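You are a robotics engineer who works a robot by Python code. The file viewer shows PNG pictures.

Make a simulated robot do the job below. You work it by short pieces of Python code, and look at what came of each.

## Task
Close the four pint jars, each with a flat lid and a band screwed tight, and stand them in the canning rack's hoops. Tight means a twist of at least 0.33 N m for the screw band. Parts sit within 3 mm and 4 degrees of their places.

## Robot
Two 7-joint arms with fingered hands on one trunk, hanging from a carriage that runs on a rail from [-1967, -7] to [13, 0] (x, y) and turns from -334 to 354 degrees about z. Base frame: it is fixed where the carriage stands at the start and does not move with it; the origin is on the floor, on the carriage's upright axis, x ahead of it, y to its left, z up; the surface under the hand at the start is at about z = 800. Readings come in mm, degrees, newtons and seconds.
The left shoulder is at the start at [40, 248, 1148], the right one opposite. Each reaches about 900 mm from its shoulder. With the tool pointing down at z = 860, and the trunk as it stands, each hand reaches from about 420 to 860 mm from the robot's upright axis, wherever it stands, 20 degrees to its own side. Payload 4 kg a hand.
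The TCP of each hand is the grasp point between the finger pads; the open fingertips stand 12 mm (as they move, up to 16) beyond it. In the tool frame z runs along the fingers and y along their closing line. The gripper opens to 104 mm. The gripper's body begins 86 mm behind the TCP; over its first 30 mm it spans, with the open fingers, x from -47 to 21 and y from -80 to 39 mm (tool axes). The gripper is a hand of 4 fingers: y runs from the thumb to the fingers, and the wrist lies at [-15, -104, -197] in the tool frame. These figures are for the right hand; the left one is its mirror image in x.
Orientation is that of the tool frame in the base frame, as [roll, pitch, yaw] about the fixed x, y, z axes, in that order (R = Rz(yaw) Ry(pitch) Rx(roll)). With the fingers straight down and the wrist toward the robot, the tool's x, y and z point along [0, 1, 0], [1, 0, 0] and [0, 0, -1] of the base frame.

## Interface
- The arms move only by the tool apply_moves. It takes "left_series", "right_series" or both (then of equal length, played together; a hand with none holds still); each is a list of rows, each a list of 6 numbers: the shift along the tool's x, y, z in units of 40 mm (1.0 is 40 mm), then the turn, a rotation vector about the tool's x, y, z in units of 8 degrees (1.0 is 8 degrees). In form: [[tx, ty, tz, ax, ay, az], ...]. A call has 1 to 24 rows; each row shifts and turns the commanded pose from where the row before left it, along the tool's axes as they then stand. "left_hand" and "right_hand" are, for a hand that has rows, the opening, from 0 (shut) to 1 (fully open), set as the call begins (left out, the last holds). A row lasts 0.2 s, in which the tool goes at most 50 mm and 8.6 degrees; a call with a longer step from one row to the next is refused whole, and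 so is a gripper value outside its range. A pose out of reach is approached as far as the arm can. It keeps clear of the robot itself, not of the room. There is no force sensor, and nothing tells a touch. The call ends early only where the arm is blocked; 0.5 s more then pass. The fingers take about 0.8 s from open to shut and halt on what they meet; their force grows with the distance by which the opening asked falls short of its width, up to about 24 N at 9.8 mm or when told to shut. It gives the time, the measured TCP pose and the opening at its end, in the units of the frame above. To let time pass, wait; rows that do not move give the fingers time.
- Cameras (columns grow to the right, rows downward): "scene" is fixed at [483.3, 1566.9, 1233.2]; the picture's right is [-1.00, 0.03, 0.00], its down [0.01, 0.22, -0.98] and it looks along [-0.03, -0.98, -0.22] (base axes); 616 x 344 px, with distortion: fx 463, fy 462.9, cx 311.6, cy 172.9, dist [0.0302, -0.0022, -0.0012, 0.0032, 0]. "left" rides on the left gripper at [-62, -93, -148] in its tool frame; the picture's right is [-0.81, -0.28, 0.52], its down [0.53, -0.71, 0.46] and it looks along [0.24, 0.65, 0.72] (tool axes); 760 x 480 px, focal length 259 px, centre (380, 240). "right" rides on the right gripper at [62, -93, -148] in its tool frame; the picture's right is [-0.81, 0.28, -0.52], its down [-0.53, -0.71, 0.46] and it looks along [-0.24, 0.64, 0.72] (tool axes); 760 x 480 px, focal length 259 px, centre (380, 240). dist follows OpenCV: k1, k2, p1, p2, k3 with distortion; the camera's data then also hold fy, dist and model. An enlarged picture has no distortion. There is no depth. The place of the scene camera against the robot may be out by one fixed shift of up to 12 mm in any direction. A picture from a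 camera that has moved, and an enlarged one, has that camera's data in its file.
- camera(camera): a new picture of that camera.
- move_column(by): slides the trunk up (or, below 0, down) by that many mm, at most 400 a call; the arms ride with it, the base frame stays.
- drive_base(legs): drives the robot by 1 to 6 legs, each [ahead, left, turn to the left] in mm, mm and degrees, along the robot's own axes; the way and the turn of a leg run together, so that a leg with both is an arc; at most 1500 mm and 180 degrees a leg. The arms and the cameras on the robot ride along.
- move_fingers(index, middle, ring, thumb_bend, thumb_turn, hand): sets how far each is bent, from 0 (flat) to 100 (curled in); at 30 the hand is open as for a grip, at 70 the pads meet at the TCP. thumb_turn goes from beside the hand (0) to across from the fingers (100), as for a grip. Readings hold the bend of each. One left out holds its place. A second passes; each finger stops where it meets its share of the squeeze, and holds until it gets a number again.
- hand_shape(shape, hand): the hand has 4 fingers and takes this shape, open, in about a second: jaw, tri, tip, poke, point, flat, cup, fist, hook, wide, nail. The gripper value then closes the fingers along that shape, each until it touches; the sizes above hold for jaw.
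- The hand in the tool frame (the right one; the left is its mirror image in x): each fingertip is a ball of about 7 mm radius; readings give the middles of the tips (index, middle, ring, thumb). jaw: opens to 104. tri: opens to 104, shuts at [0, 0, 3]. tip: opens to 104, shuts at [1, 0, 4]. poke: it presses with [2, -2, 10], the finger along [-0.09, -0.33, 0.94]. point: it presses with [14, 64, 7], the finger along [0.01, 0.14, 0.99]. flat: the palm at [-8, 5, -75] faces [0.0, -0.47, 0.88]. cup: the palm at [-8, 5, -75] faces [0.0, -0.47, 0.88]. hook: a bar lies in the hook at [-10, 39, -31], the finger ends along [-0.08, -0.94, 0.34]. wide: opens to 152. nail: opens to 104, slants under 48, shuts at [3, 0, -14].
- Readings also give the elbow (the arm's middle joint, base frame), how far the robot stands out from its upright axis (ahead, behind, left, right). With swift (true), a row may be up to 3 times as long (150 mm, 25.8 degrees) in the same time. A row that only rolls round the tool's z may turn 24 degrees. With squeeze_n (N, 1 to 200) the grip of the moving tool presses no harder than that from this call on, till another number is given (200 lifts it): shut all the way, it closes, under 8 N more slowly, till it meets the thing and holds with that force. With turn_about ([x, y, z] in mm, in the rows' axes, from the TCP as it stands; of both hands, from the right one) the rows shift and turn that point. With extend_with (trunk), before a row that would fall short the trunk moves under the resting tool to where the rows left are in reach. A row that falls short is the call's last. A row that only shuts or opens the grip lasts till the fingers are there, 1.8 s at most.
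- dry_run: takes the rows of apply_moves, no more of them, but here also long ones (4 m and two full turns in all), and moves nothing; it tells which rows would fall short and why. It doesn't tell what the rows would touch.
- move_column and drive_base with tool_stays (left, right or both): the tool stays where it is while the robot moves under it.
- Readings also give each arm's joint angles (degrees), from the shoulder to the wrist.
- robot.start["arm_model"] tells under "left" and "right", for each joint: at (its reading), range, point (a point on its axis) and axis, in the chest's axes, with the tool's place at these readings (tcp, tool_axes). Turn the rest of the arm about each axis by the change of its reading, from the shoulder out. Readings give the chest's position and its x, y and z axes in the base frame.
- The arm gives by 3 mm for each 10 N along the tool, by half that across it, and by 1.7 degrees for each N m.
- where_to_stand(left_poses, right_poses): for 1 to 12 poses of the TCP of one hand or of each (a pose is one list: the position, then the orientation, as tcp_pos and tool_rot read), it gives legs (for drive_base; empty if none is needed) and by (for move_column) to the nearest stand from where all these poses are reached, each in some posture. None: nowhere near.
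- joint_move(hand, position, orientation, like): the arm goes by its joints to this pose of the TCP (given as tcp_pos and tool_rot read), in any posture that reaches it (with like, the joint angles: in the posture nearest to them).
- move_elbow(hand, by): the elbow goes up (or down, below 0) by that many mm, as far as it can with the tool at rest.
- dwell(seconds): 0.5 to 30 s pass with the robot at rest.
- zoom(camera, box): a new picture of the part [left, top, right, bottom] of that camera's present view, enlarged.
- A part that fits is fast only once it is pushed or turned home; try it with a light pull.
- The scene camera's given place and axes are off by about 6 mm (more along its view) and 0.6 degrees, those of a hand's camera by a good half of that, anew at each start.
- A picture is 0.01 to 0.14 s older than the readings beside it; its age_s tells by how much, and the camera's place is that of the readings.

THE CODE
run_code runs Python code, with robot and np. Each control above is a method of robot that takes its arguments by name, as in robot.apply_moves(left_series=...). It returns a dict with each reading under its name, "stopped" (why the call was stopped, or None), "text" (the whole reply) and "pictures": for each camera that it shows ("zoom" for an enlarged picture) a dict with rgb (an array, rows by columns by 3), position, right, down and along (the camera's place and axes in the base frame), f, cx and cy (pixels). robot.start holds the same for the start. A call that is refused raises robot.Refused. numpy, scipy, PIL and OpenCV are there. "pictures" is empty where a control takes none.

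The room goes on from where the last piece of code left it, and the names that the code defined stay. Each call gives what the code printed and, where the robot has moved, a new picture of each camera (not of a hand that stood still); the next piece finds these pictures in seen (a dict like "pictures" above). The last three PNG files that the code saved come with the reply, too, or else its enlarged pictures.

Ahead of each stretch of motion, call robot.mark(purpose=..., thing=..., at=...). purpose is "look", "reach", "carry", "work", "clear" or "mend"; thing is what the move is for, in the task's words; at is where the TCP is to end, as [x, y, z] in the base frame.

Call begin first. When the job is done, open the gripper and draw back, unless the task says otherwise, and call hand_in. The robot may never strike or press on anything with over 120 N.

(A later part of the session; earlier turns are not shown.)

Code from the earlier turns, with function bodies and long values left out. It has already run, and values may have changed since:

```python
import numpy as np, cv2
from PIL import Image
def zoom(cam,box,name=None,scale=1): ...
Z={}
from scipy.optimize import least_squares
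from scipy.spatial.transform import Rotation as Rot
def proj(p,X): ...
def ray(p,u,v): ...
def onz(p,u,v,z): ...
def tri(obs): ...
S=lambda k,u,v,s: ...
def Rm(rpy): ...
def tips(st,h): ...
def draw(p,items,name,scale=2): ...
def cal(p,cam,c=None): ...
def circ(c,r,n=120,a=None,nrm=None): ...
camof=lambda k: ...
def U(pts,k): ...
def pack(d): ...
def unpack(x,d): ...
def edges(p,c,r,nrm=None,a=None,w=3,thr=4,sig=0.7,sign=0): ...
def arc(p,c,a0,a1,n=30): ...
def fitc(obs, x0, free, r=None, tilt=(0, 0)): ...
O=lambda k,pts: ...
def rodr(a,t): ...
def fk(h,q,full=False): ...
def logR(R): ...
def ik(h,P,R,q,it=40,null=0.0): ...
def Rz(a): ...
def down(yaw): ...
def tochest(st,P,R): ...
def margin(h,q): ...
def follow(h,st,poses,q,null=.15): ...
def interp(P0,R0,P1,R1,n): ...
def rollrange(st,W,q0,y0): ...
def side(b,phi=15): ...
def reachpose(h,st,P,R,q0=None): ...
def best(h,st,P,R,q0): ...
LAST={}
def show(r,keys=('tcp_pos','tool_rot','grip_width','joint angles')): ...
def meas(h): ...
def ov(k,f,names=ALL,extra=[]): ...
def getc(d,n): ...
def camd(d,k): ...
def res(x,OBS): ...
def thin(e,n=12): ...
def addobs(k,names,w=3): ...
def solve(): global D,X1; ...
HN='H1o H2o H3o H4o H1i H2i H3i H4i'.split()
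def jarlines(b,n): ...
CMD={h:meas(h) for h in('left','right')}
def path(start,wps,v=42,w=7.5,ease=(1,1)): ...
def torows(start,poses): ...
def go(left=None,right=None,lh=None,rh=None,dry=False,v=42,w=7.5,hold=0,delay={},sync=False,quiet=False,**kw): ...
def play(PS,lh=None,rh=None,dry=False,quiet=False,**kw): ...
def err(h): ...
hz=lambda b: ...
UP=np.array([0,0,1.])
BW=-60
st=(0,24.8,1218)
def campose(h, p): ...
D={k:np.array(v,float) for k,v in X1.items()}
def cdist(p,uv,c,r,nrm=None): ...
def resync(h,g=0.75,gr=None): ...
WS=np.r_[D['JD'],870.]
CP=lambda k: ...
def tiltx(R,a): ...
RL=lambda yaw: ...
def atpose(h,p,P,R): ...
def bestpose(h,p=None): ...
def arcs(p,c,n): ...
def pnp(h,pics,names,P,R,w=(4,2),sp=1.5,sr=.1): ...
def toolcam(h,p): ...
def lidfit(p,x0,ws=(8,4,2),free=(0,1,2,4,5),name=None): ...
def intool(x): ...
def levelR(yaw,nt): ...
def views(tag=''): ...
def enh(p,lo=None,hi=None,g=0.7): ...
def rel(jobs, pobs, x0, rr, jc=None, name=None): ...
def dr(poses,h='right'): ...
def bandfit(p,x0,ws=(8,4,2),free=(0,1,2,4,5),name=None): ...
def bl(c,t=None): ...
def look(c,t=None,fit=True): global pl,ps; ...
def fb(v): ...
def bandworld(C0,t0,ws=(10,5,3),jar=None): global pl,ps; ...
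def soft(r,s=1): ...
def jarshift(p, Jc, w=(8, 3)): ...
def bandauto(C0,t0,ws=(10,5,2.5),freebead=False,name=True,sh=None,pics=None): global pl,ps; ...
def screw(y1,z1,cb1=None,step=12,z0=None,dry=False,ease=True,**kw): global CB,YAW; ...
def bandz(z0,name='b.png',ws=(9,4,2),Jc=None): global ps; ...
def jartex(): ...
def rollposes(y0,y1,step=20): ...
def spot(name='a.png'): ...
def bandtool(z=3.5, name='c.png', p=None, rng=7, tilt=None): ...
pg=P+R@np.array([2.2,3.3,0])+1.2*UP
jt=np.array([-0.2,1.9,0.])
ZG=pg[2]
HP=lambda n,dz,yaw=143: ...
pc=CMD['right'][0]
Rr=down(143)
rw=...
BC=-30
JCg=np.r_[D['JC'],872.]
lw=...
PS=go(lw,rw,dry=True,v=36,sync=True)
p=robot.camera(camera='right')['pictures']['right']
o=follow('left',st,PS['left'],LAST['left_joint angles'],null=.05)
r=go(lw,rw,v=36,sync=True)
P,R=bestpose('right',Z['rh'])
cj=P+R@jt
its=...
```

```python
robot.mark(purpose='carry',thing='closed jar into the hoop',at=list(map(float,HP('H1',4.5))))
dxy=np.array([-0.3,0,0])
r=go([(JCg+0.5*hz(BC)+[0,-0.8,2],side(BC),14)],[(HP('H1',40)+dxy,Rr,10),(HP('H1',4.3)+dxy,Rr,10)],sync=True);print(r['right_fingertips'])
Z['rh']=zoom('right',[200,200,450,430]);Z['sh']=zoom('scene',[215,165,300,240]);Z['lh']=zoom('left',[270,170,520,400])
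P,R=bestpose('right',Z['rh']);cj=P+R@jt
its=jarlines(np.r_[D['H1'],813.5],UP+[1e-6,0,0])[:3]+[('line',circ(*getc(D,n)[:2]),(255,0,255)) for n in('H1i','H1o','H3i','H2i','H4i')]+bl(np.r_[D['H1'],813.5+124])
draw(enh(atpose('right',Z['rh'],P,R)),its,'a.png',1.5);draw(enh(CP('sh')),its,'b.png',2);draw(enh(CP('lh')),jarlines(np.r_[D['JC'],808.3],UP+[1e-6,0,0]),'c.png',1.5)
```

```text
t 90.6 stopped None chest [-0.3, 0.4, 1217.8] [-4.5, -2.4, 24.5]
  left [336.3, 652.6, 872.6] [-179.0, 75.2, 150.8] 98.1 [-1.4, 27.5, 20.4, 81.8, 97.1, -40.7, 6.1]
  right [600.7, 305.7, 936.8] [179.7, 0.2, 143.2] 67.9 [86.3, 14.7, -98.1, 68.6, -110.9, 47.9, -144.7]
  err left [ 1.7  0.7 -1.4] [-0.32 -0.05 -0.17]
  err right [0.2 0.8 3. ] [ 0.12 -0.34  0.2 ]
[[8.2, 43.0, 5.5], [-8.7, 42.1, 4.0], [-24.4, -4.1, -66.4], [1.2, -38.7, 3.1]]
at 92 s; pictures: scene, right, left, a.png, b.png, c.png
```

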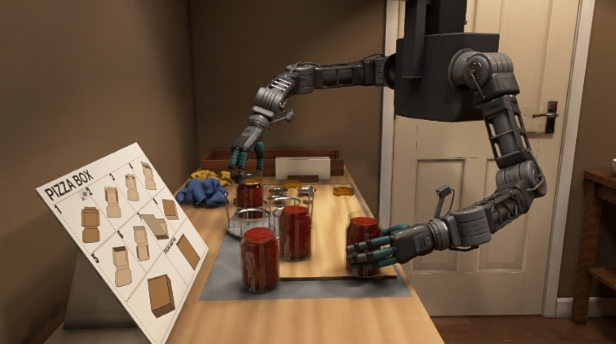

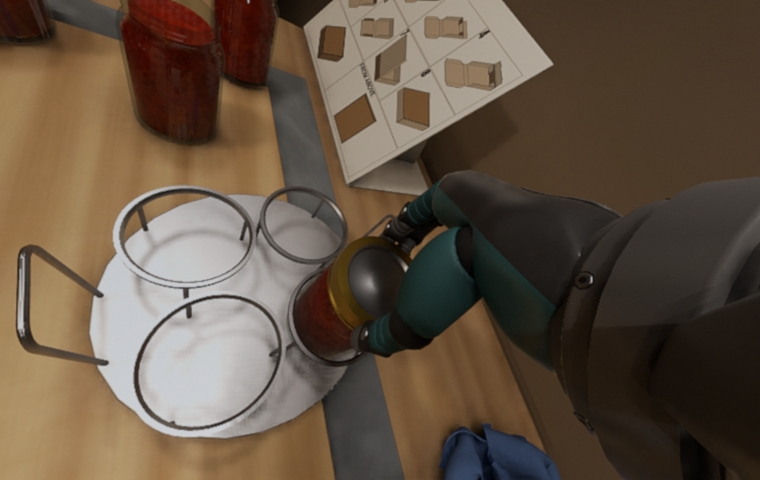

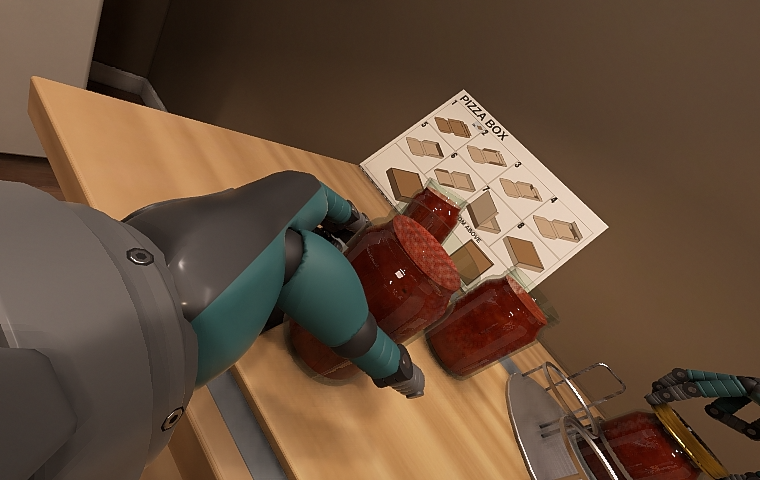

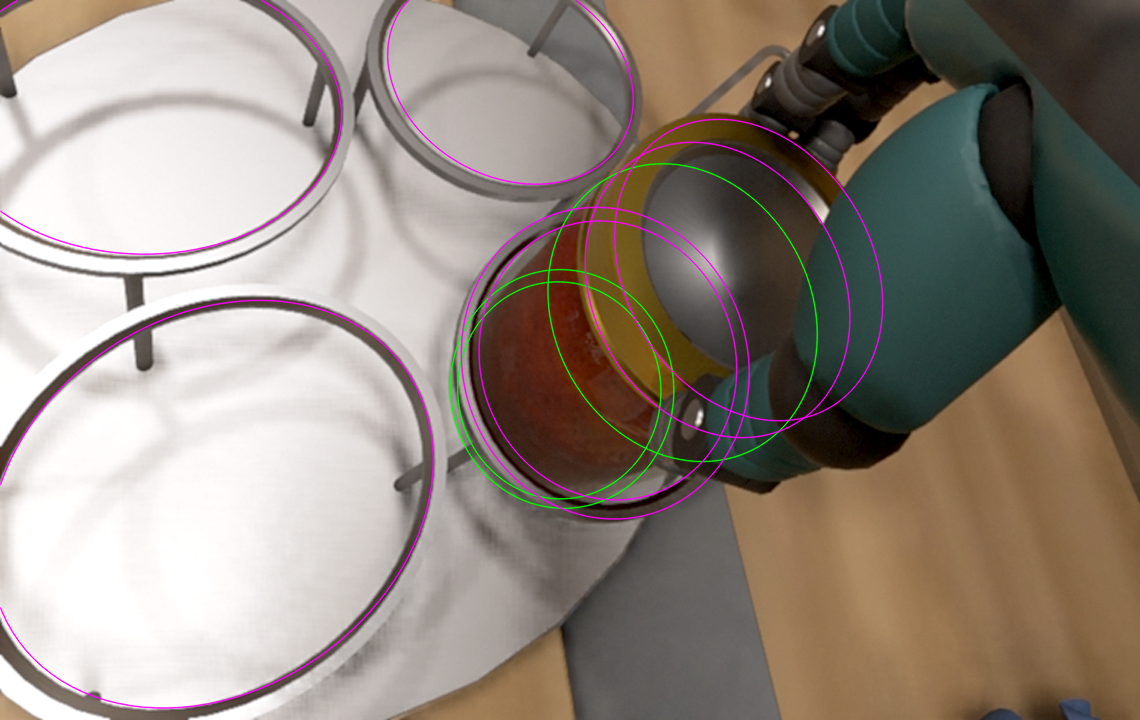

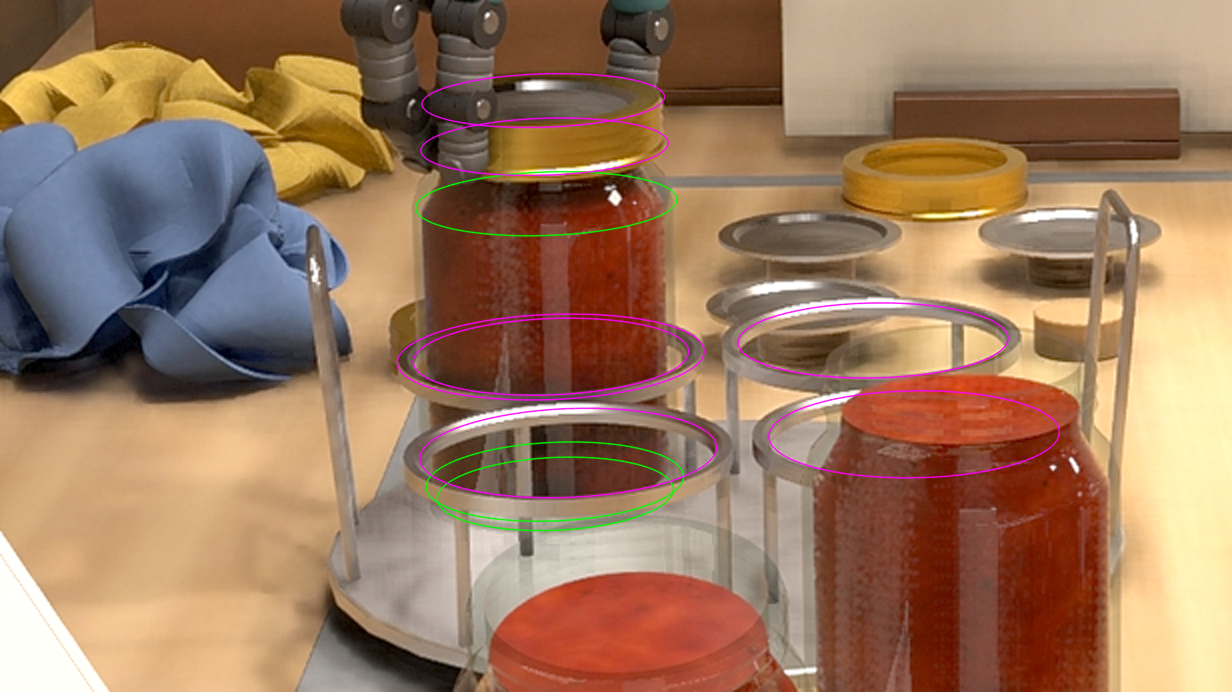

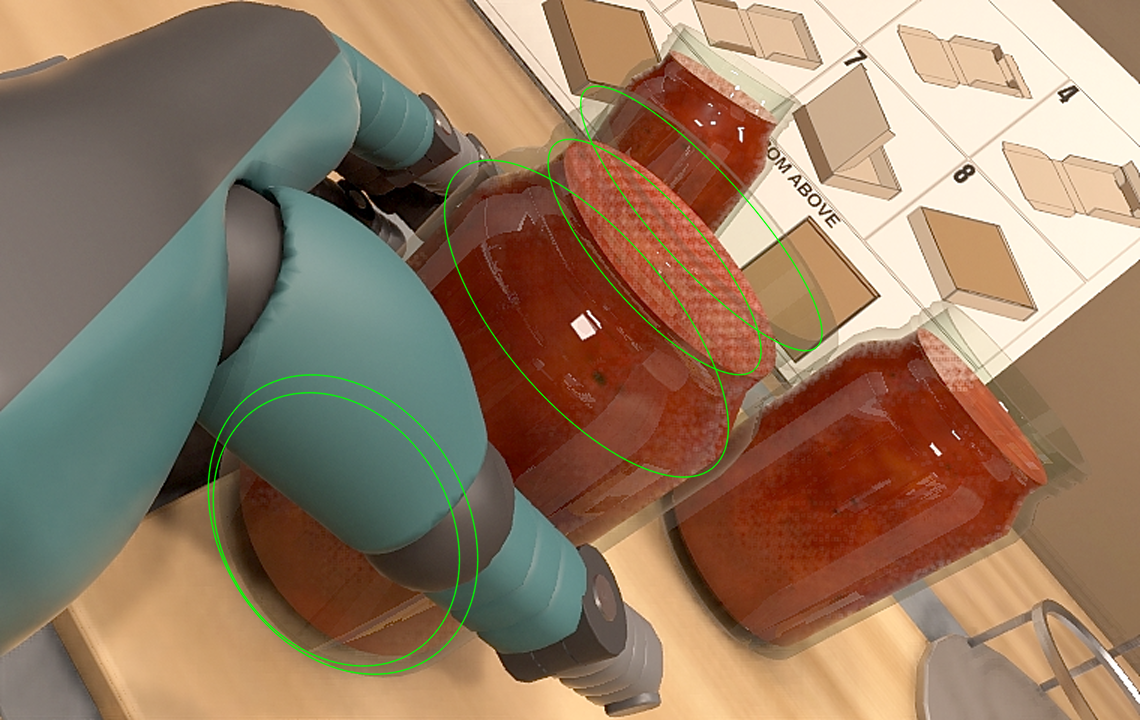

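```python
robot.mark(purpose='clear',thing='closed jar in the hoop (left hand grips the second jar)',at=list(map(float,CMD['right'][0])))
go(left=[CMD['left']],right=[(CMD['right'][0]+1.0*UP,CMD['right'][1])],lh=0.0,rh=0.86,hold=3,quiet=True);print(LAST['left_fingertips'],LAST['left_grip_width'])
L1=np.r_[D['L1'],D['Lz']];YL=145
lidpose=lambda L,yaw,dz=0:(np.r_[L[:2],826.9+dz]-down(yaw)@np.array([3.4,0,0]),RL(yaw))
pc=CMD['right'][0];pl_=CMD['left'][0]
rw=[(pc+30*UP,Rr,25),(np.array([570,225,975.]),down(144)),lidpose(L1,YL,75),(*lidpose(L1,YL,14),25)]
go(right=rw,dry=True)
robot.mark(purpose='reach',thing='second flat lid (left hand lifts the second jar)',at=list(map(float,lidpose(L1,YL,14)[0])))
r=go([(pl_+16*UP,side(BC),6)],rw);print(LAST['left_fingertips'])
Z['lh2']=zoom('left',[270,170,520,400]);Z['sj']=zoom('scene',[320,200,420,282]);Z['rt']=zoom('right',[320,215,440,365])
Image.fromarray(np.hstack([enh(Z['lh'])['rgb'],enh(Z['lh2'])['rgb']])).save('a.png')
draw(enh(CP('sj')),jarlines(np.r_[D['JC'],808.3+16],UP+[1e-6,0,0]),'b.png',2)
P,R=bestpose('right',Z['rt']);draw(enh(atpose('right',Z['rt'],P,R)),[('line',circ(L1,33.7))],'c.png',1.5)
```

```text
[[-5.7, 40.0, 3.8], [10.5, 39.9, 3.6], [27.6, 40.3, 0.3], [0.0, -45.1, 3.6]] 76.1
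right 11 rows: every row is in reach
right fingertips at the last pose, as now bent (base frame): [[557.0, 184.0, 841.0], [571.0, 175.0, 841.0], [549.0, 115.0, 897.0], [504.0, 94.0, 836.0]]
t 99.5 stopped None chest [-0.3, 0.2, 1217.7] [-4.5, -2.4, 24.5]
  left [337.2, 650.2, 889.3] [-179.5, 75.1, 150.2] 74.9 [-2.4, 28.6, 20.4, 84.6, 95.7, -40.1, 9.7]
  right [535.0, 137.8, 843.0] [176.8, 0.0, 145.0] 91.0 [77.3, 44.9, -103.6, 106.0, -139.3, 41.5, -125.7]
  err left [ 2.6 -1.7 -0.7] [-0.16 -0.02 -0.28]
  err right [0.8 1.1 2.1] [ 0.16 -0.11 -0.  ]
[[-4.9, 38.5, 3.9], [12.1, 40.1, 4.5], [27.6, 40.3, 0.3], [0.4, -47.5, 3.5]]
at 100 s; pictures: scene, right, left, a.png, b.png, c.png
```

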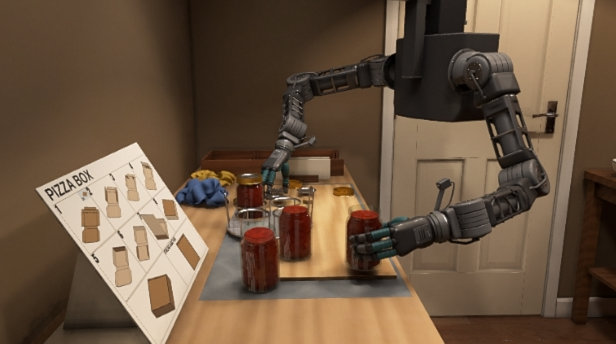

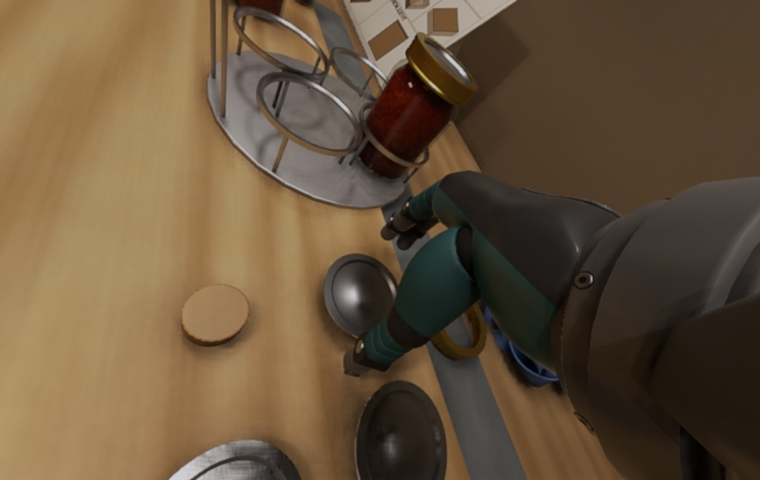

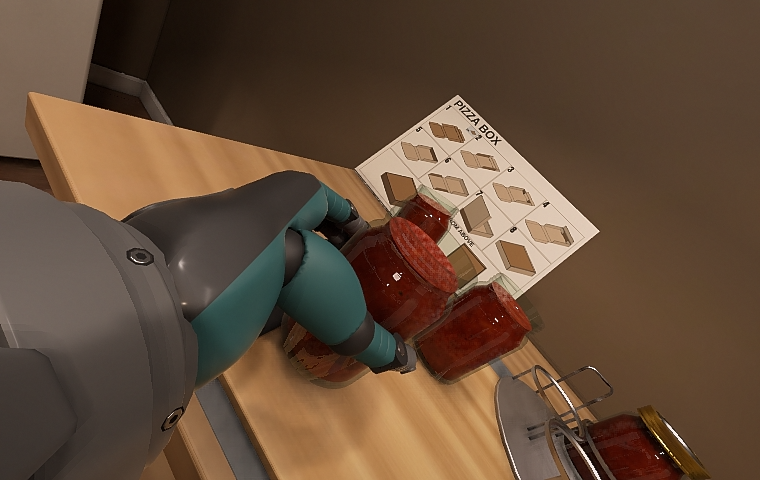

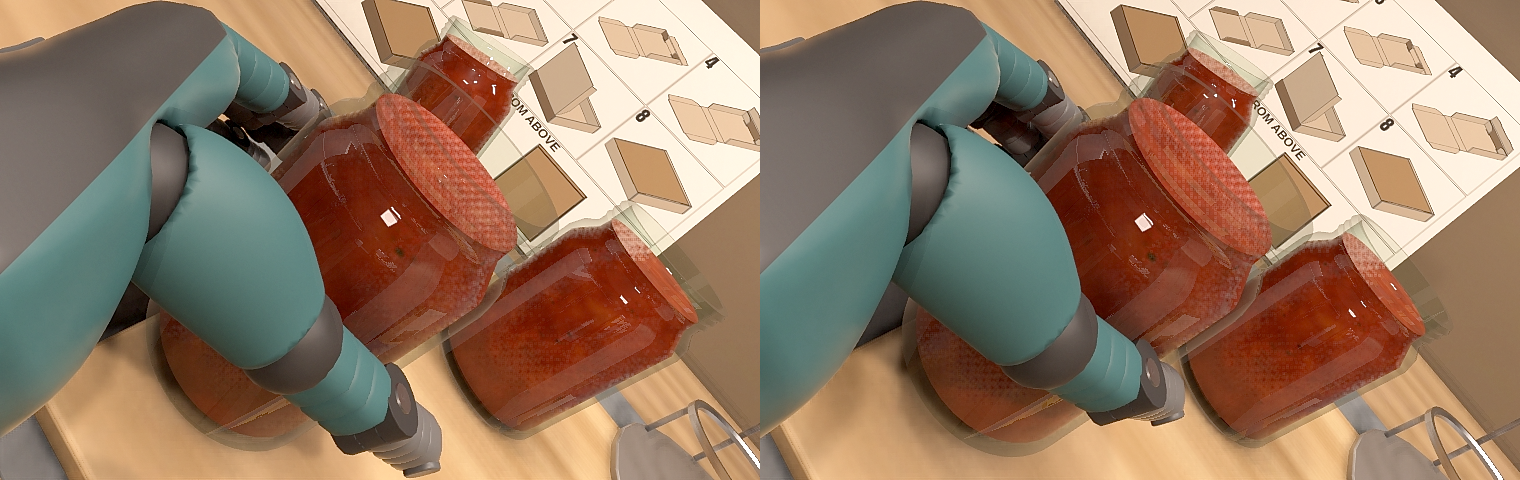

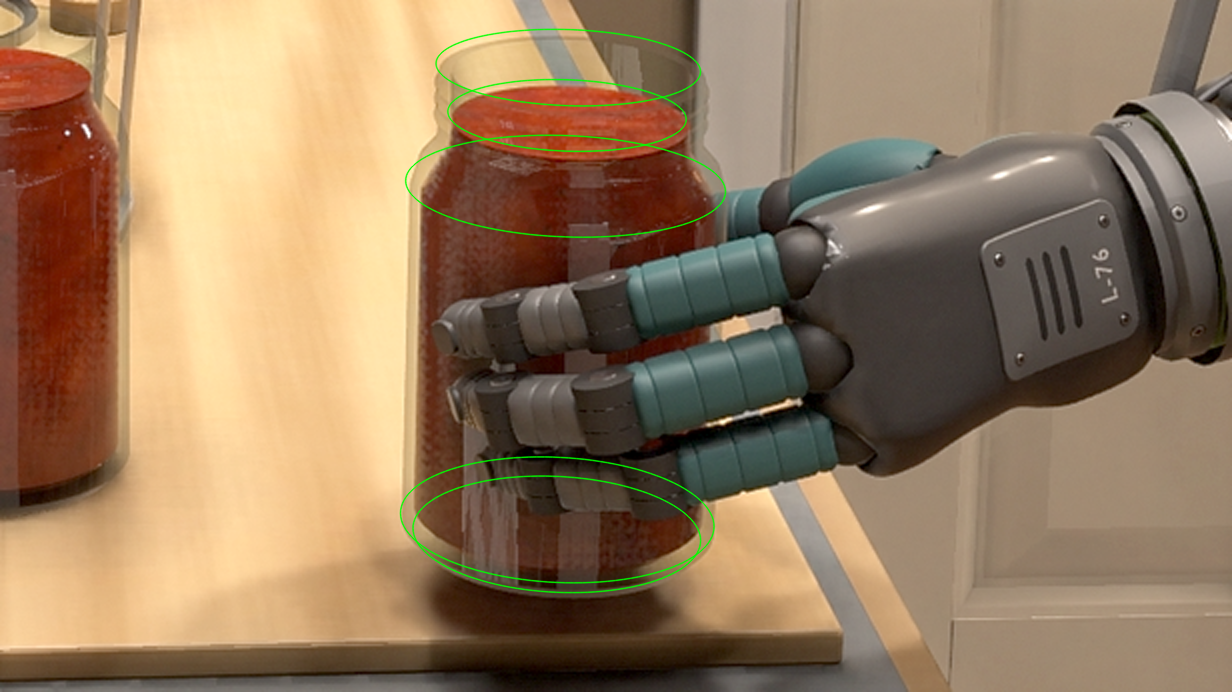

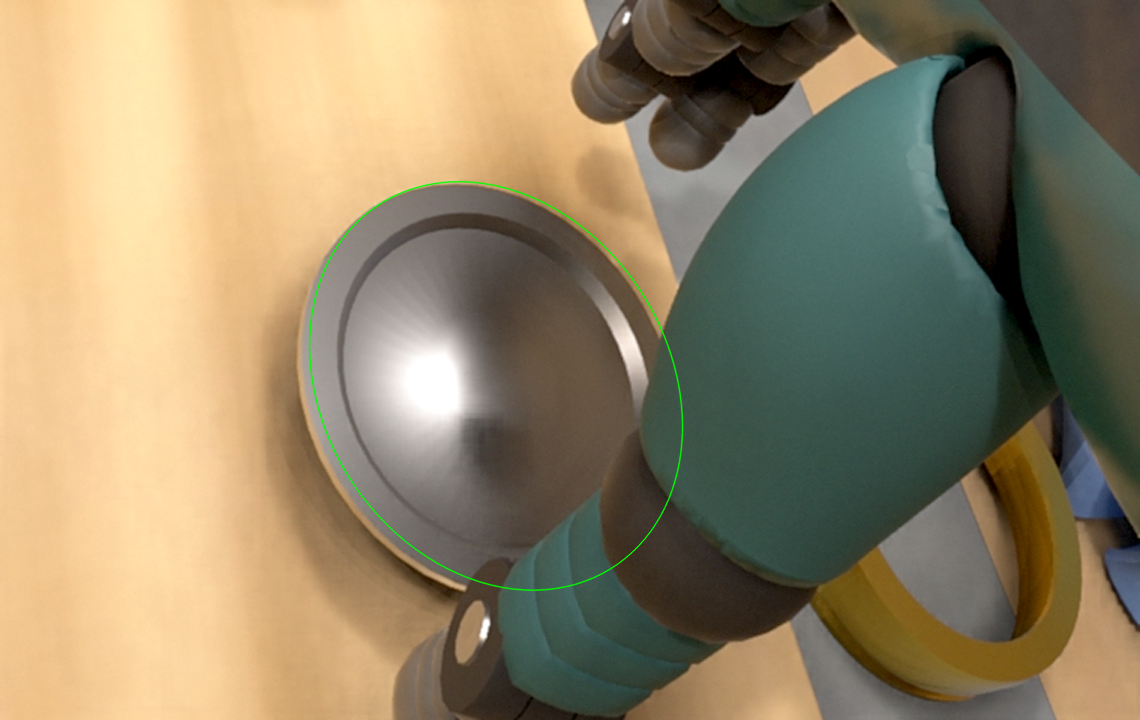

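```python
Z['r10']=zoom('right',[130,235,520,480]);Z['r11']=zoom('right',[190,0,500,215])
P,R=bestpose('right',Z['r10']);print(P,CMD['right'][0])
Pp,Rp=pnp('right',[Z['r10'],Z['r11']],['L1','L4','L2','H3o','H4o','H3i'],P,R,w=(5,3,2));print(Pp-CMD['right'][0])
draw(enh(atpose('right',Z['r10'],Pp,Rp)),[('line',circ(*getc(D,n)[:2])) for n in('L1','L2','L4','B1o','B1i')],'a.png',1.5)
draw(enh(atpose('right',Z['r11'],Pp,Rp)),[('line',circ(*getc(D,n)[:2])) for n in HN]+bl(np.r_[D['H1'],813.5+124]),'b.png',1.5)
```

```text
[534.63 137.45 842.1 ] [534.24 136.66 840.9 ]
pnp [ 1.71  1.02 -0.39 -0.33 -0.03  0.18] [('L1', 14, 0.2), ('L2', 14, 0.1), ('H3o', 14, 0.5), ('H4o', 14, 0.8), ('H3i', 14, 0.3)]
[2.11 1.8  0.81]
at 100 s; pictures: a.png, b.png
```

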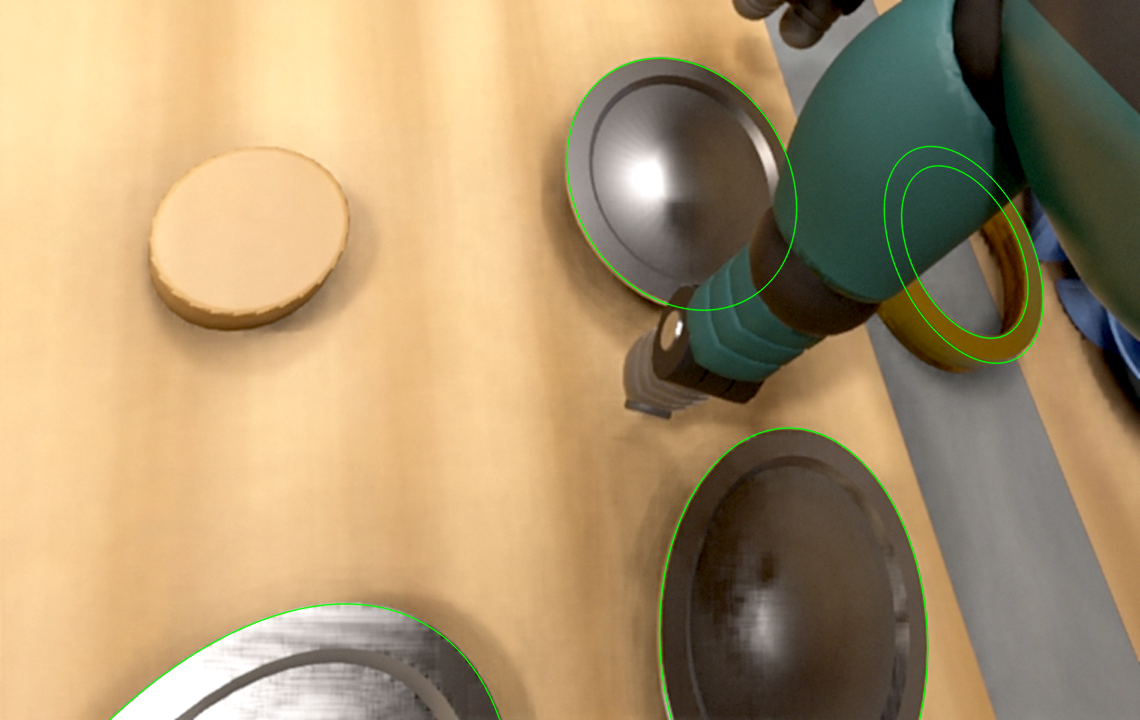

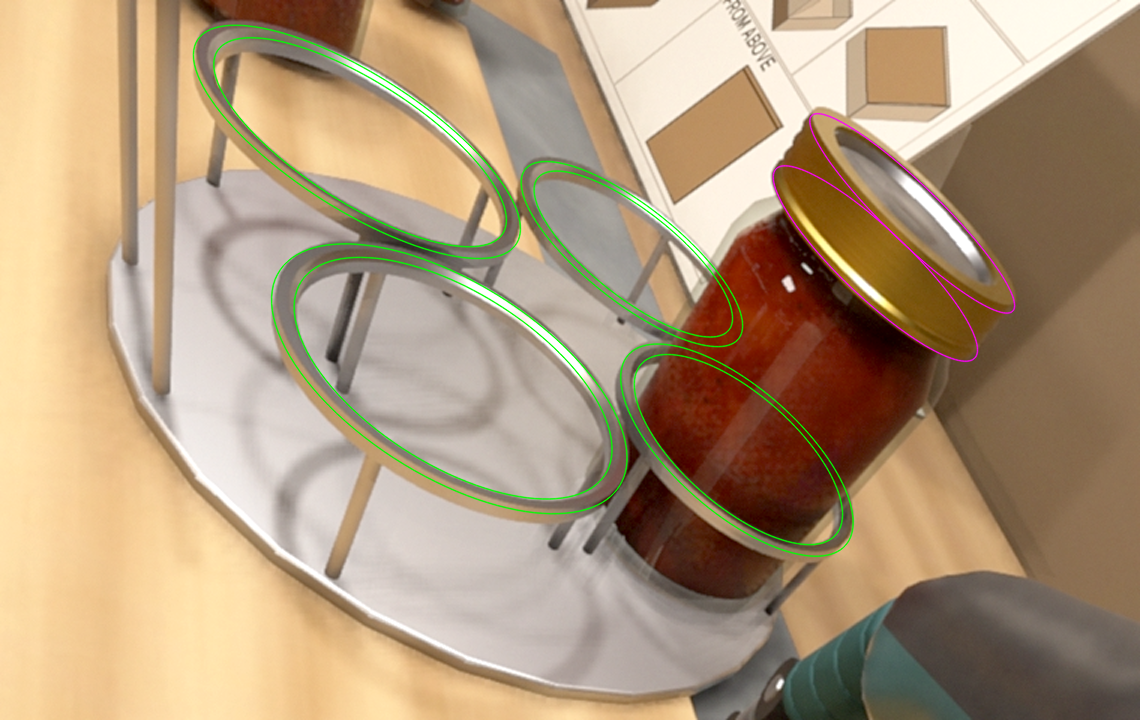

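```python
lp=lidpose(L1,YL);lp=(np.r_[lp[0][:2]-[1.7,1.5],825.2],lp[1])
WT=np.array([323.5,263.5,872.3]);pl_=CMD['left'][0]
lw=[(np.array([330,560,897.]),side(-38)),(np.array([324,320,893.]),side(-56)),(WT+9*UP,side(BW),22),(WT,side(BW),6)]
go(left=lw,dry=True,v=34)
robot.mark(purpose='carry',thing='second jar to the work spot (right hand goes round the lid)',at=list(map(float,WT)))
PL=path(CMD['left'],lw,34,5);n=PL[0];PR=path(CMD['right'],[(*lp,5)],5)
pr=PR[1](PR[0]);r=play({'left':PL[1](n),'right':pr+[pr[-1]]*(n-len(pr))});print(LAST['left_fingertips'])
Z['rt']=zoom('right',[320,215,440,365]);print(lidfit(Z['rt'],[4,0,-1,33.7,3,0],free=(0,1,2),name='c.png'))
Z['lv']=zoom('left',[270,170,520,400]);Z['sj']=zoom('scene',[305,160,395,222])
jd=jarlines(np.array([320,262,808.3]),UP+[1e-6,0,0]);draw(enh(CP('lv')),jd,'a.png',1.5);draw(enh(CP('sj')),jd,'b.png',2)
```

```text
left 15 rows: every row is in reach
left fingertips at the last pose, as now bent (base frame): [[360.0, 278.0, 875.0], [359.0, 282.0, 859.0], [356.0, 290.0, 845.0], [285.0, 237.0, 870.0]]
t 102.9 stopped None chest [-0.2, 0.6, 1217.9] [-4.5, -2.4, 24.5]
  left [325.4, 261.4, 872.1] [178.7, 74.9, 118.8] 74.5 [-25.1, 17.8, -2.9, 119.4, 82.2, -38.2, 10.1]
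  right [532.9, 135.9, 828.0] [176.8, 0.0, 145.0] 91.0 [75.4, 44.5, -103.8, 104.9, -141.7, 40.5, -124.6]
  err left [ 1.9 -2.1 -0.2] [ 0.25 -0.24  0.06]
  err right [0.4 0.7 2.8] [ 0.16 -0.11 -0.  ]
[[-6.5, 38.2, 4.6], [12.1, 38.6, 3.6], [27.7, 40.2, -0.4], [-1.3, -46.9, 4.4]]
[ 4.14  2.54  2.67 33.7   3.    0.  ]
at 103 s; pictures: scene, right, left, c.png, a.png, b.png
```

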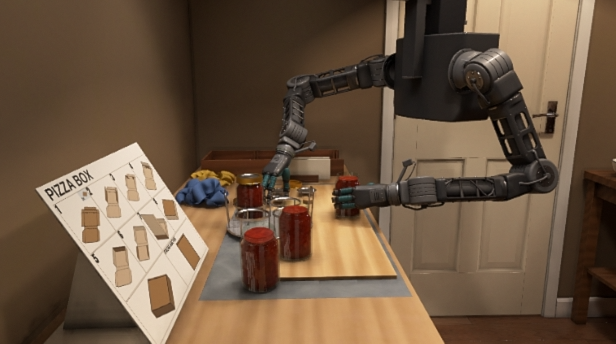

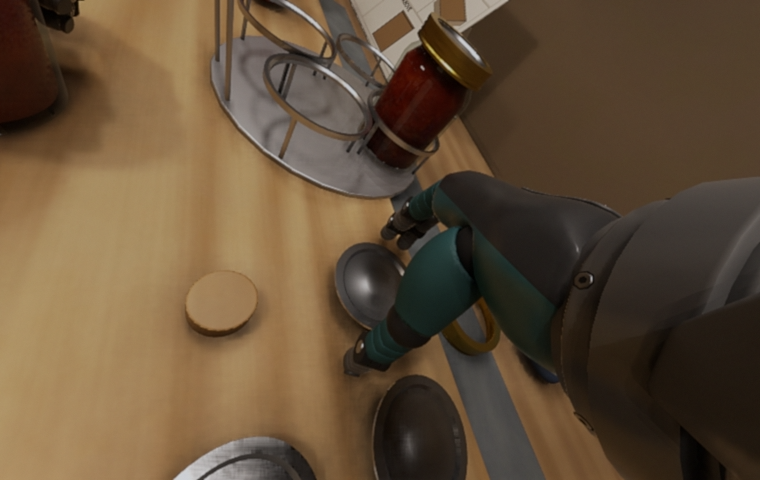

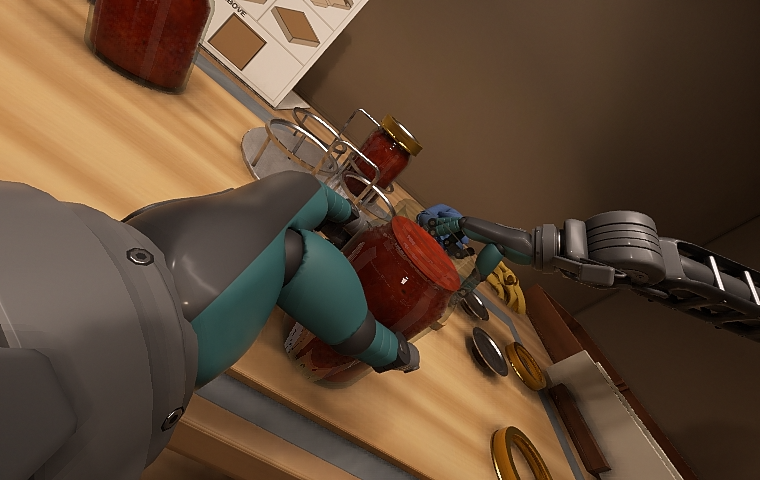

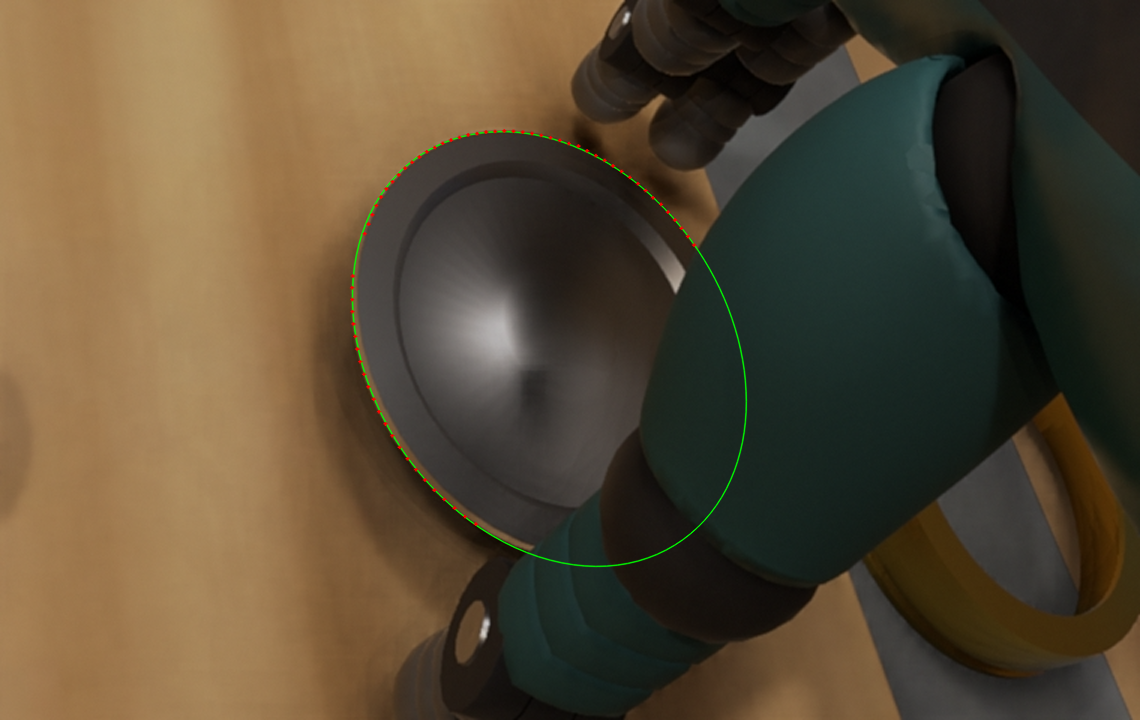

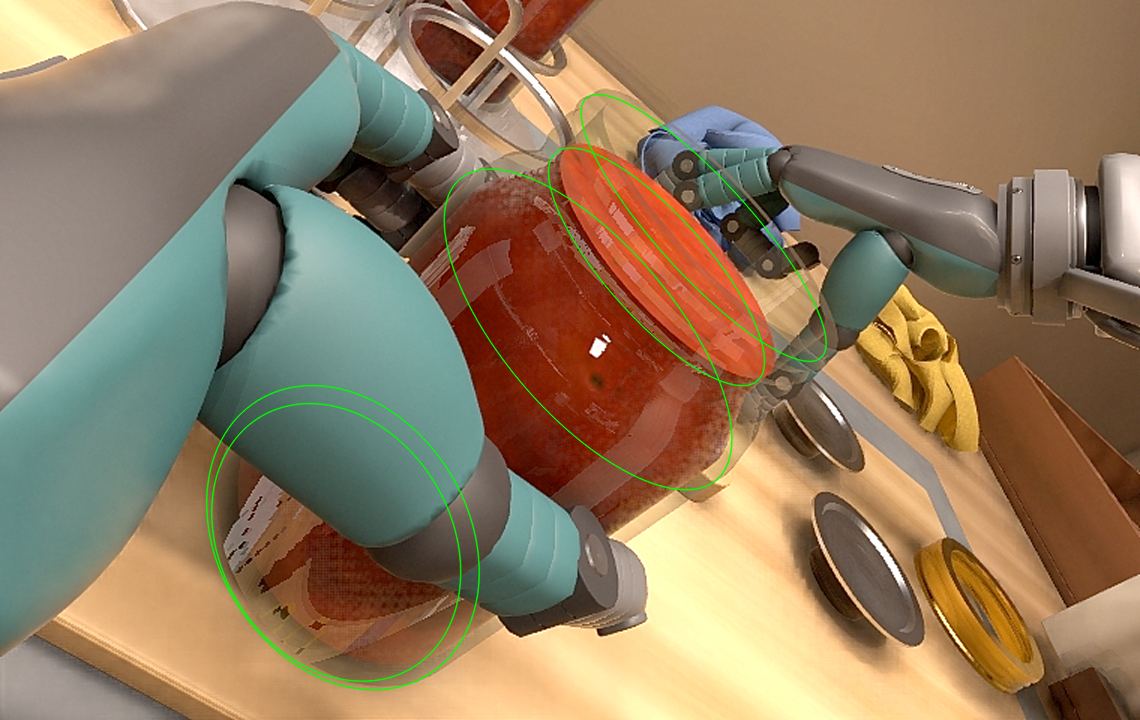

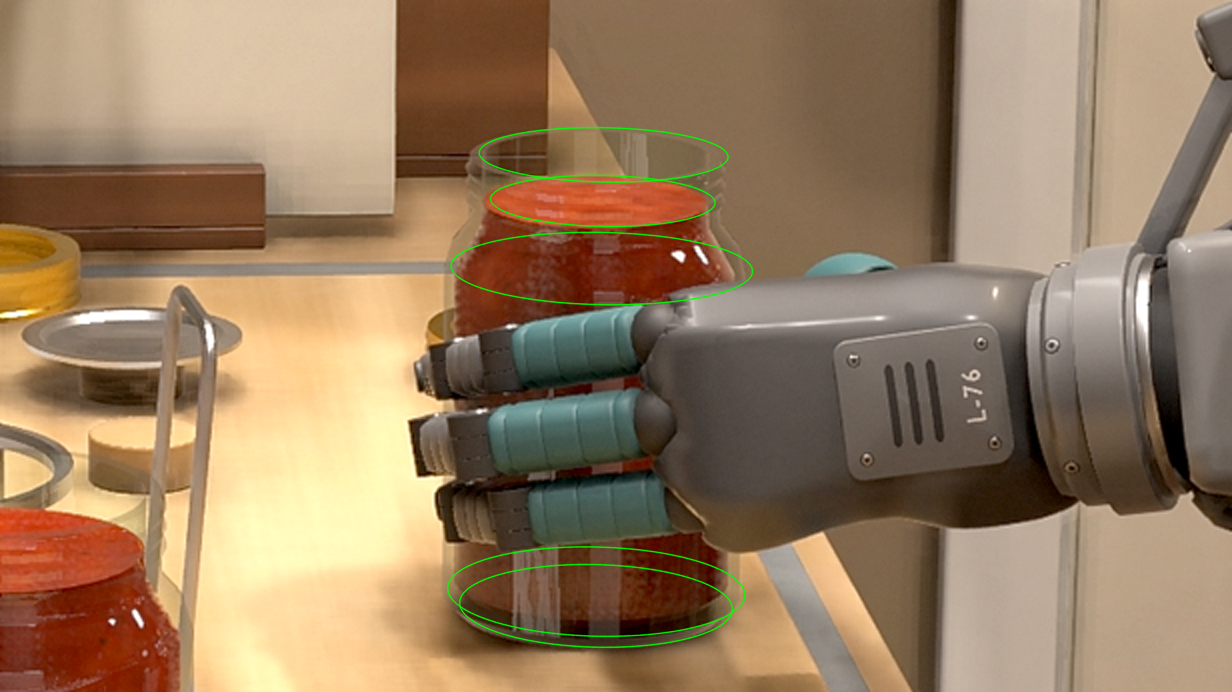

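```python
def lidcheck(L,names):
    Z['r10']=zoom('right',[130,200,520,480]);Z['r11']=zoom('right',[190,0,500,215])
    P,R=bestpose('right',Z['r10'])
    Pp,Rp=pnp('right',[Z['r10'],Z['r11']],names,P,R,w=(5,3,2));print('pnp tcp',Pp,'- cmd',Pp-CMD['right'][0],'reading-cmd',err('right')[0])
    q=atpose('right',Z['rt'],Pp,Rp);x=np.r_[L,33.7,0,0]
    for w in(6,3):
        e=edges(q,x[:3],33.7,a=arc(q,x[:3],5,85,40),w=w);e2=edges(q,x[:3]-1.7*UP,33.7,a=arc(q,x[:3],130,205,30),w=w)
        s=least_squares(lambda v:soft(np.r_[cdist(q,e,[*v,x[2]],33.7),cdist(q,e2,[*v,x[2]-1.7],33.7)]),x[:2]);x[:2]=s.x
    draw(enh(q),[('line',circ(x[:3],33.7)),('uv',np.r_[e,e2],(255,0,0))],'c.png',1.5)
    print('lid',x[:3],'in tool',Rp.T@(x[:3]-Pp));return x[:3],Pp,Rp
_=lidcheck(L1,['L1','L4','L2','H3o','H4o','H3i'])
```

```text
pnp [ 1.9   1.58 -0.93 -0.39 -0.02  0.14] [('L1', 14, 0.3), ('L2', 14, 0.1), ('H3o', 14, 0.6), ('H4o', 14, 0.3), ('H3i', 14, 0.4)]
pnp tcp [534.8  137.34 825.33] - cmd [2.26 2.18 0.13] reading-cmd [0.4 0.7 2.8]
lid [531.63 138.71 825.9 ] in tool [ 3.38 -0.65 -0.61]
at 103 s; pictures: c.png
```

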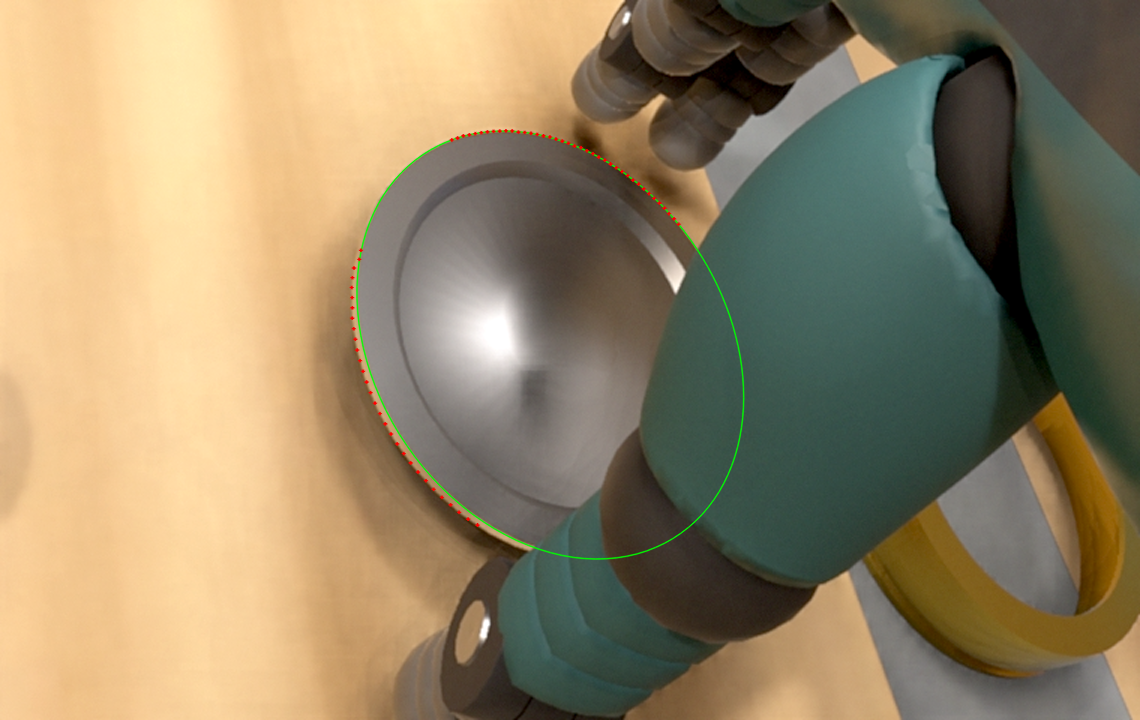

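```python
robot.mark(purpose='carry',thing='second flat lid',at=list(map(float,CMD['right'][0]+14*UP)))
go(right=[CMD['right']],rh=0.606,squeeze_n=6,hold=4,quiet=True);print(LAST['right_fingertips'],LAST['right_grip_width'])
Z['rt2']=zoom('right',[320,215,440,365])
r=go(right=[(CMD['right'][0]+14*UP,CMD['right'][1])],v=8)
Z['rt3']=zoom('right',[320,215,440,365])
def lidfit2(p,x0,ws=(8,4,2),name=None,sp=(2,.7,1)):
    q=toolcam('right',enh(p));x=np.array(x0,float);free=[0,1,2,4,5]
    for w in ws:
        n=Rot.from_rotvec(np.radians([*x[4:6],0])).apply(UP)
        e=edges(q,x[:3],33.7,x[4:6],arc(q,x[:3],0,110,40),w=w,thr=3);e2=edges(q,x[:3]-.85*n,33.7,x[4:6],arc(q,x[:3],125,205,25),w=w+2,thr=3)
        def f(v):
            y=x.copy();y[free]=v
            a=cdist(q,e2,y[:3],33.7,y[4:6]);b=cdist(q,e2,y[:3]-1.7*n,33.7,y[4:6])
            return np.r_[soft(cdist(q,e,y[:3],33.7,y[4:6])),soft(np.where(abs(a)<abs(b),a,b)),(y[:3]-x0[:3])/sp]
        x[free]=least_squares(f,x[free]).x
    if name: draw(q,[('line',circ(x[:3],33.7,nrm=x[4:6])),('uv',np.r_[e,e2],(255,0,0))],name,1.5)
    return x
x0=np.array([3.4,0,0.4,33.7,3,0])
print(lidfit2(Z['rt'],x0));print(lidfit2(Z['rt2'],x0,name='b.png'));x3=lidfit2(Z['rt3'],x0,name='c.png');print(x3)
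```

```text
[[8.6, 39.3, 4.3], [-8.8, 37.7, 4.4], [-24.7, -6.6, -54.7], [-0.4, -39.1, 2.6]] 63.6
t 106.7 stopped None chest [-0.1, 0.6, 1217.8] [-4.5, -2.4, 24.5]
  left [325.4, 261.4, 872.1] [179.5, 75.0, 119.7] 74.3 [-25.1, 17.8, -2.9, 119.5, 81.9, -38.2, 10.5]
  right [532.4, 135.2, 840.0] [176.8, 0.1, 144.9] 63.2 [76.7, 45.2, -103.5, 106.3, -140.1, 41.5, -125.3]
  err right [-0.1  0.   0.8] [ 0.11 -0.2  -0.1 ]
[ 3.27  0.28  0.03 33.7   2.65 -0.32]
[ 4.78  0.37  0.49 33.7   7.83  2.42]
[ 3.17  0.78 -0.96 33.7   3.1  -1.01]
at 107 s; pictures: scene, right, b.png, c.png
```

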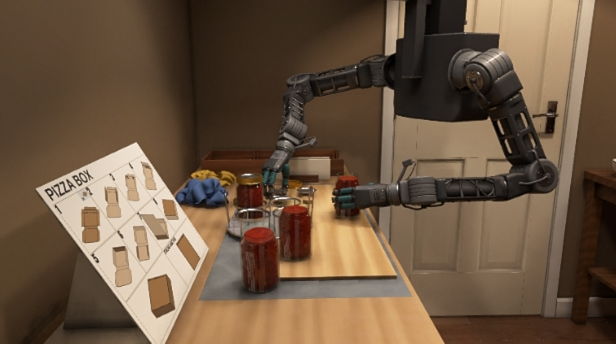

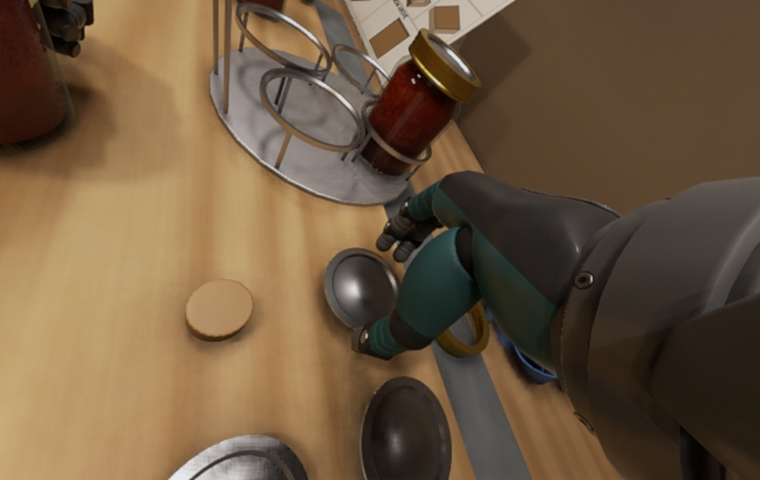

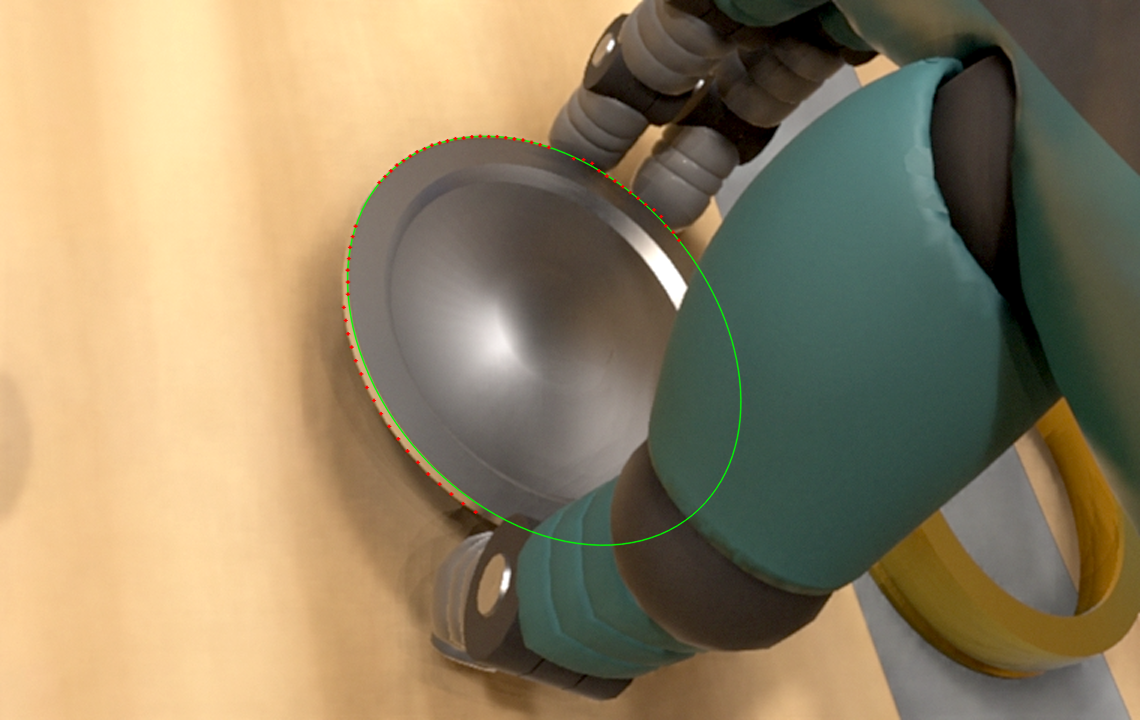

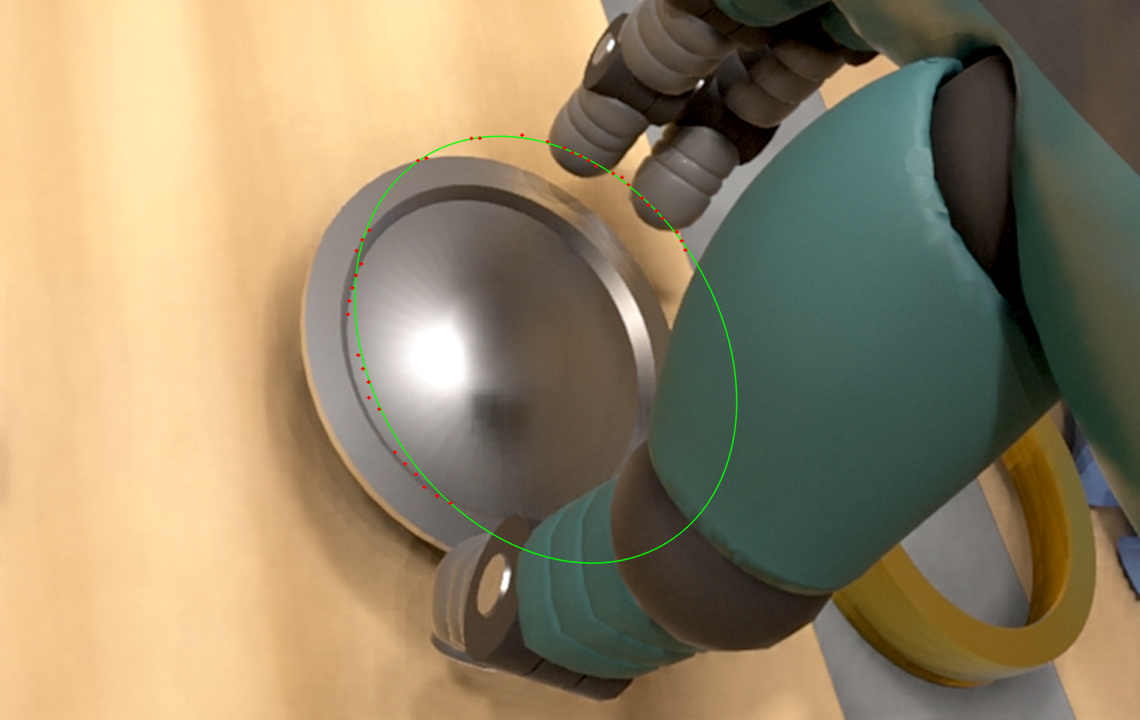

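```python
def lidcheck(L,names,ws=(6,3),name='c.png'):
    Z['rt']=zoom('right',[310,215,440,375]);Z['r10']=zoom('right',[130,200,520,480]);Z['r11']=zoom('right',[190,0,500,215])
    P,R=bestpose('right',Z['r10'])
    Pp,Rp=pnp('right',[Z['r10'],Z['r11']],names,P,R,w=(5,3,2));print('pnp tcp',Pp,'- cmd',Pp-CMD['right'][0],'reading-cmd',err('right')[0])
    q=atpose('right',Z['rt'],Pp,Rp);x=np.r_[L,33.7,0,0]
    for w in ws:
        e=edges(q,x[:3],33.7,a=arc(q,x[:3],5,85,40),w=w);e2=edges(q,x[:3]-1.7*UP,33.7,a=arc(q,x[:3],130,205,30),w=w)
        s=least_squares(lambda v:soft(np.r_[cdist(q,e,[*v,x[2]],33.7),cdist(q,e2,[*v,x[2]-1.7],33.7)]),x[:2]);x[:2]=s.x
    draw(enh(q),[('line',circ(x[:3],33.7)),('uv',np.r_[e,e2],(255,0,0))],name,1.5)
    print('lid',x[:3],'in tool',Rp.T@(x[:3]-Pp));return x[:3],Pp,Rp
Ln,Pp,Rp=lidcheck(L1+[-.5,1.5,0],['L4','L2','H3o','H4o','H3i'],ws=(10,5,3))
```

```text
pnp [ 1.78  1.36 -1.02 -0.34 -0.03  0.16] [('L2', 14, 0.0), ('H3o', 14, 0.5), ('H4o', 14, 0.6), ('H3i', 14, 0.2)]
pnp tcp [534.48 136.99 838.4 ] - cmd [ 1.94  1.84 -0.8 ] reading-cmd [-0.1  0.   0.8]
lid [529.57 140.84 825.9 ] in tool [ 6.3  -0.3  12.47]
at 107 s; pictures: c.png
```

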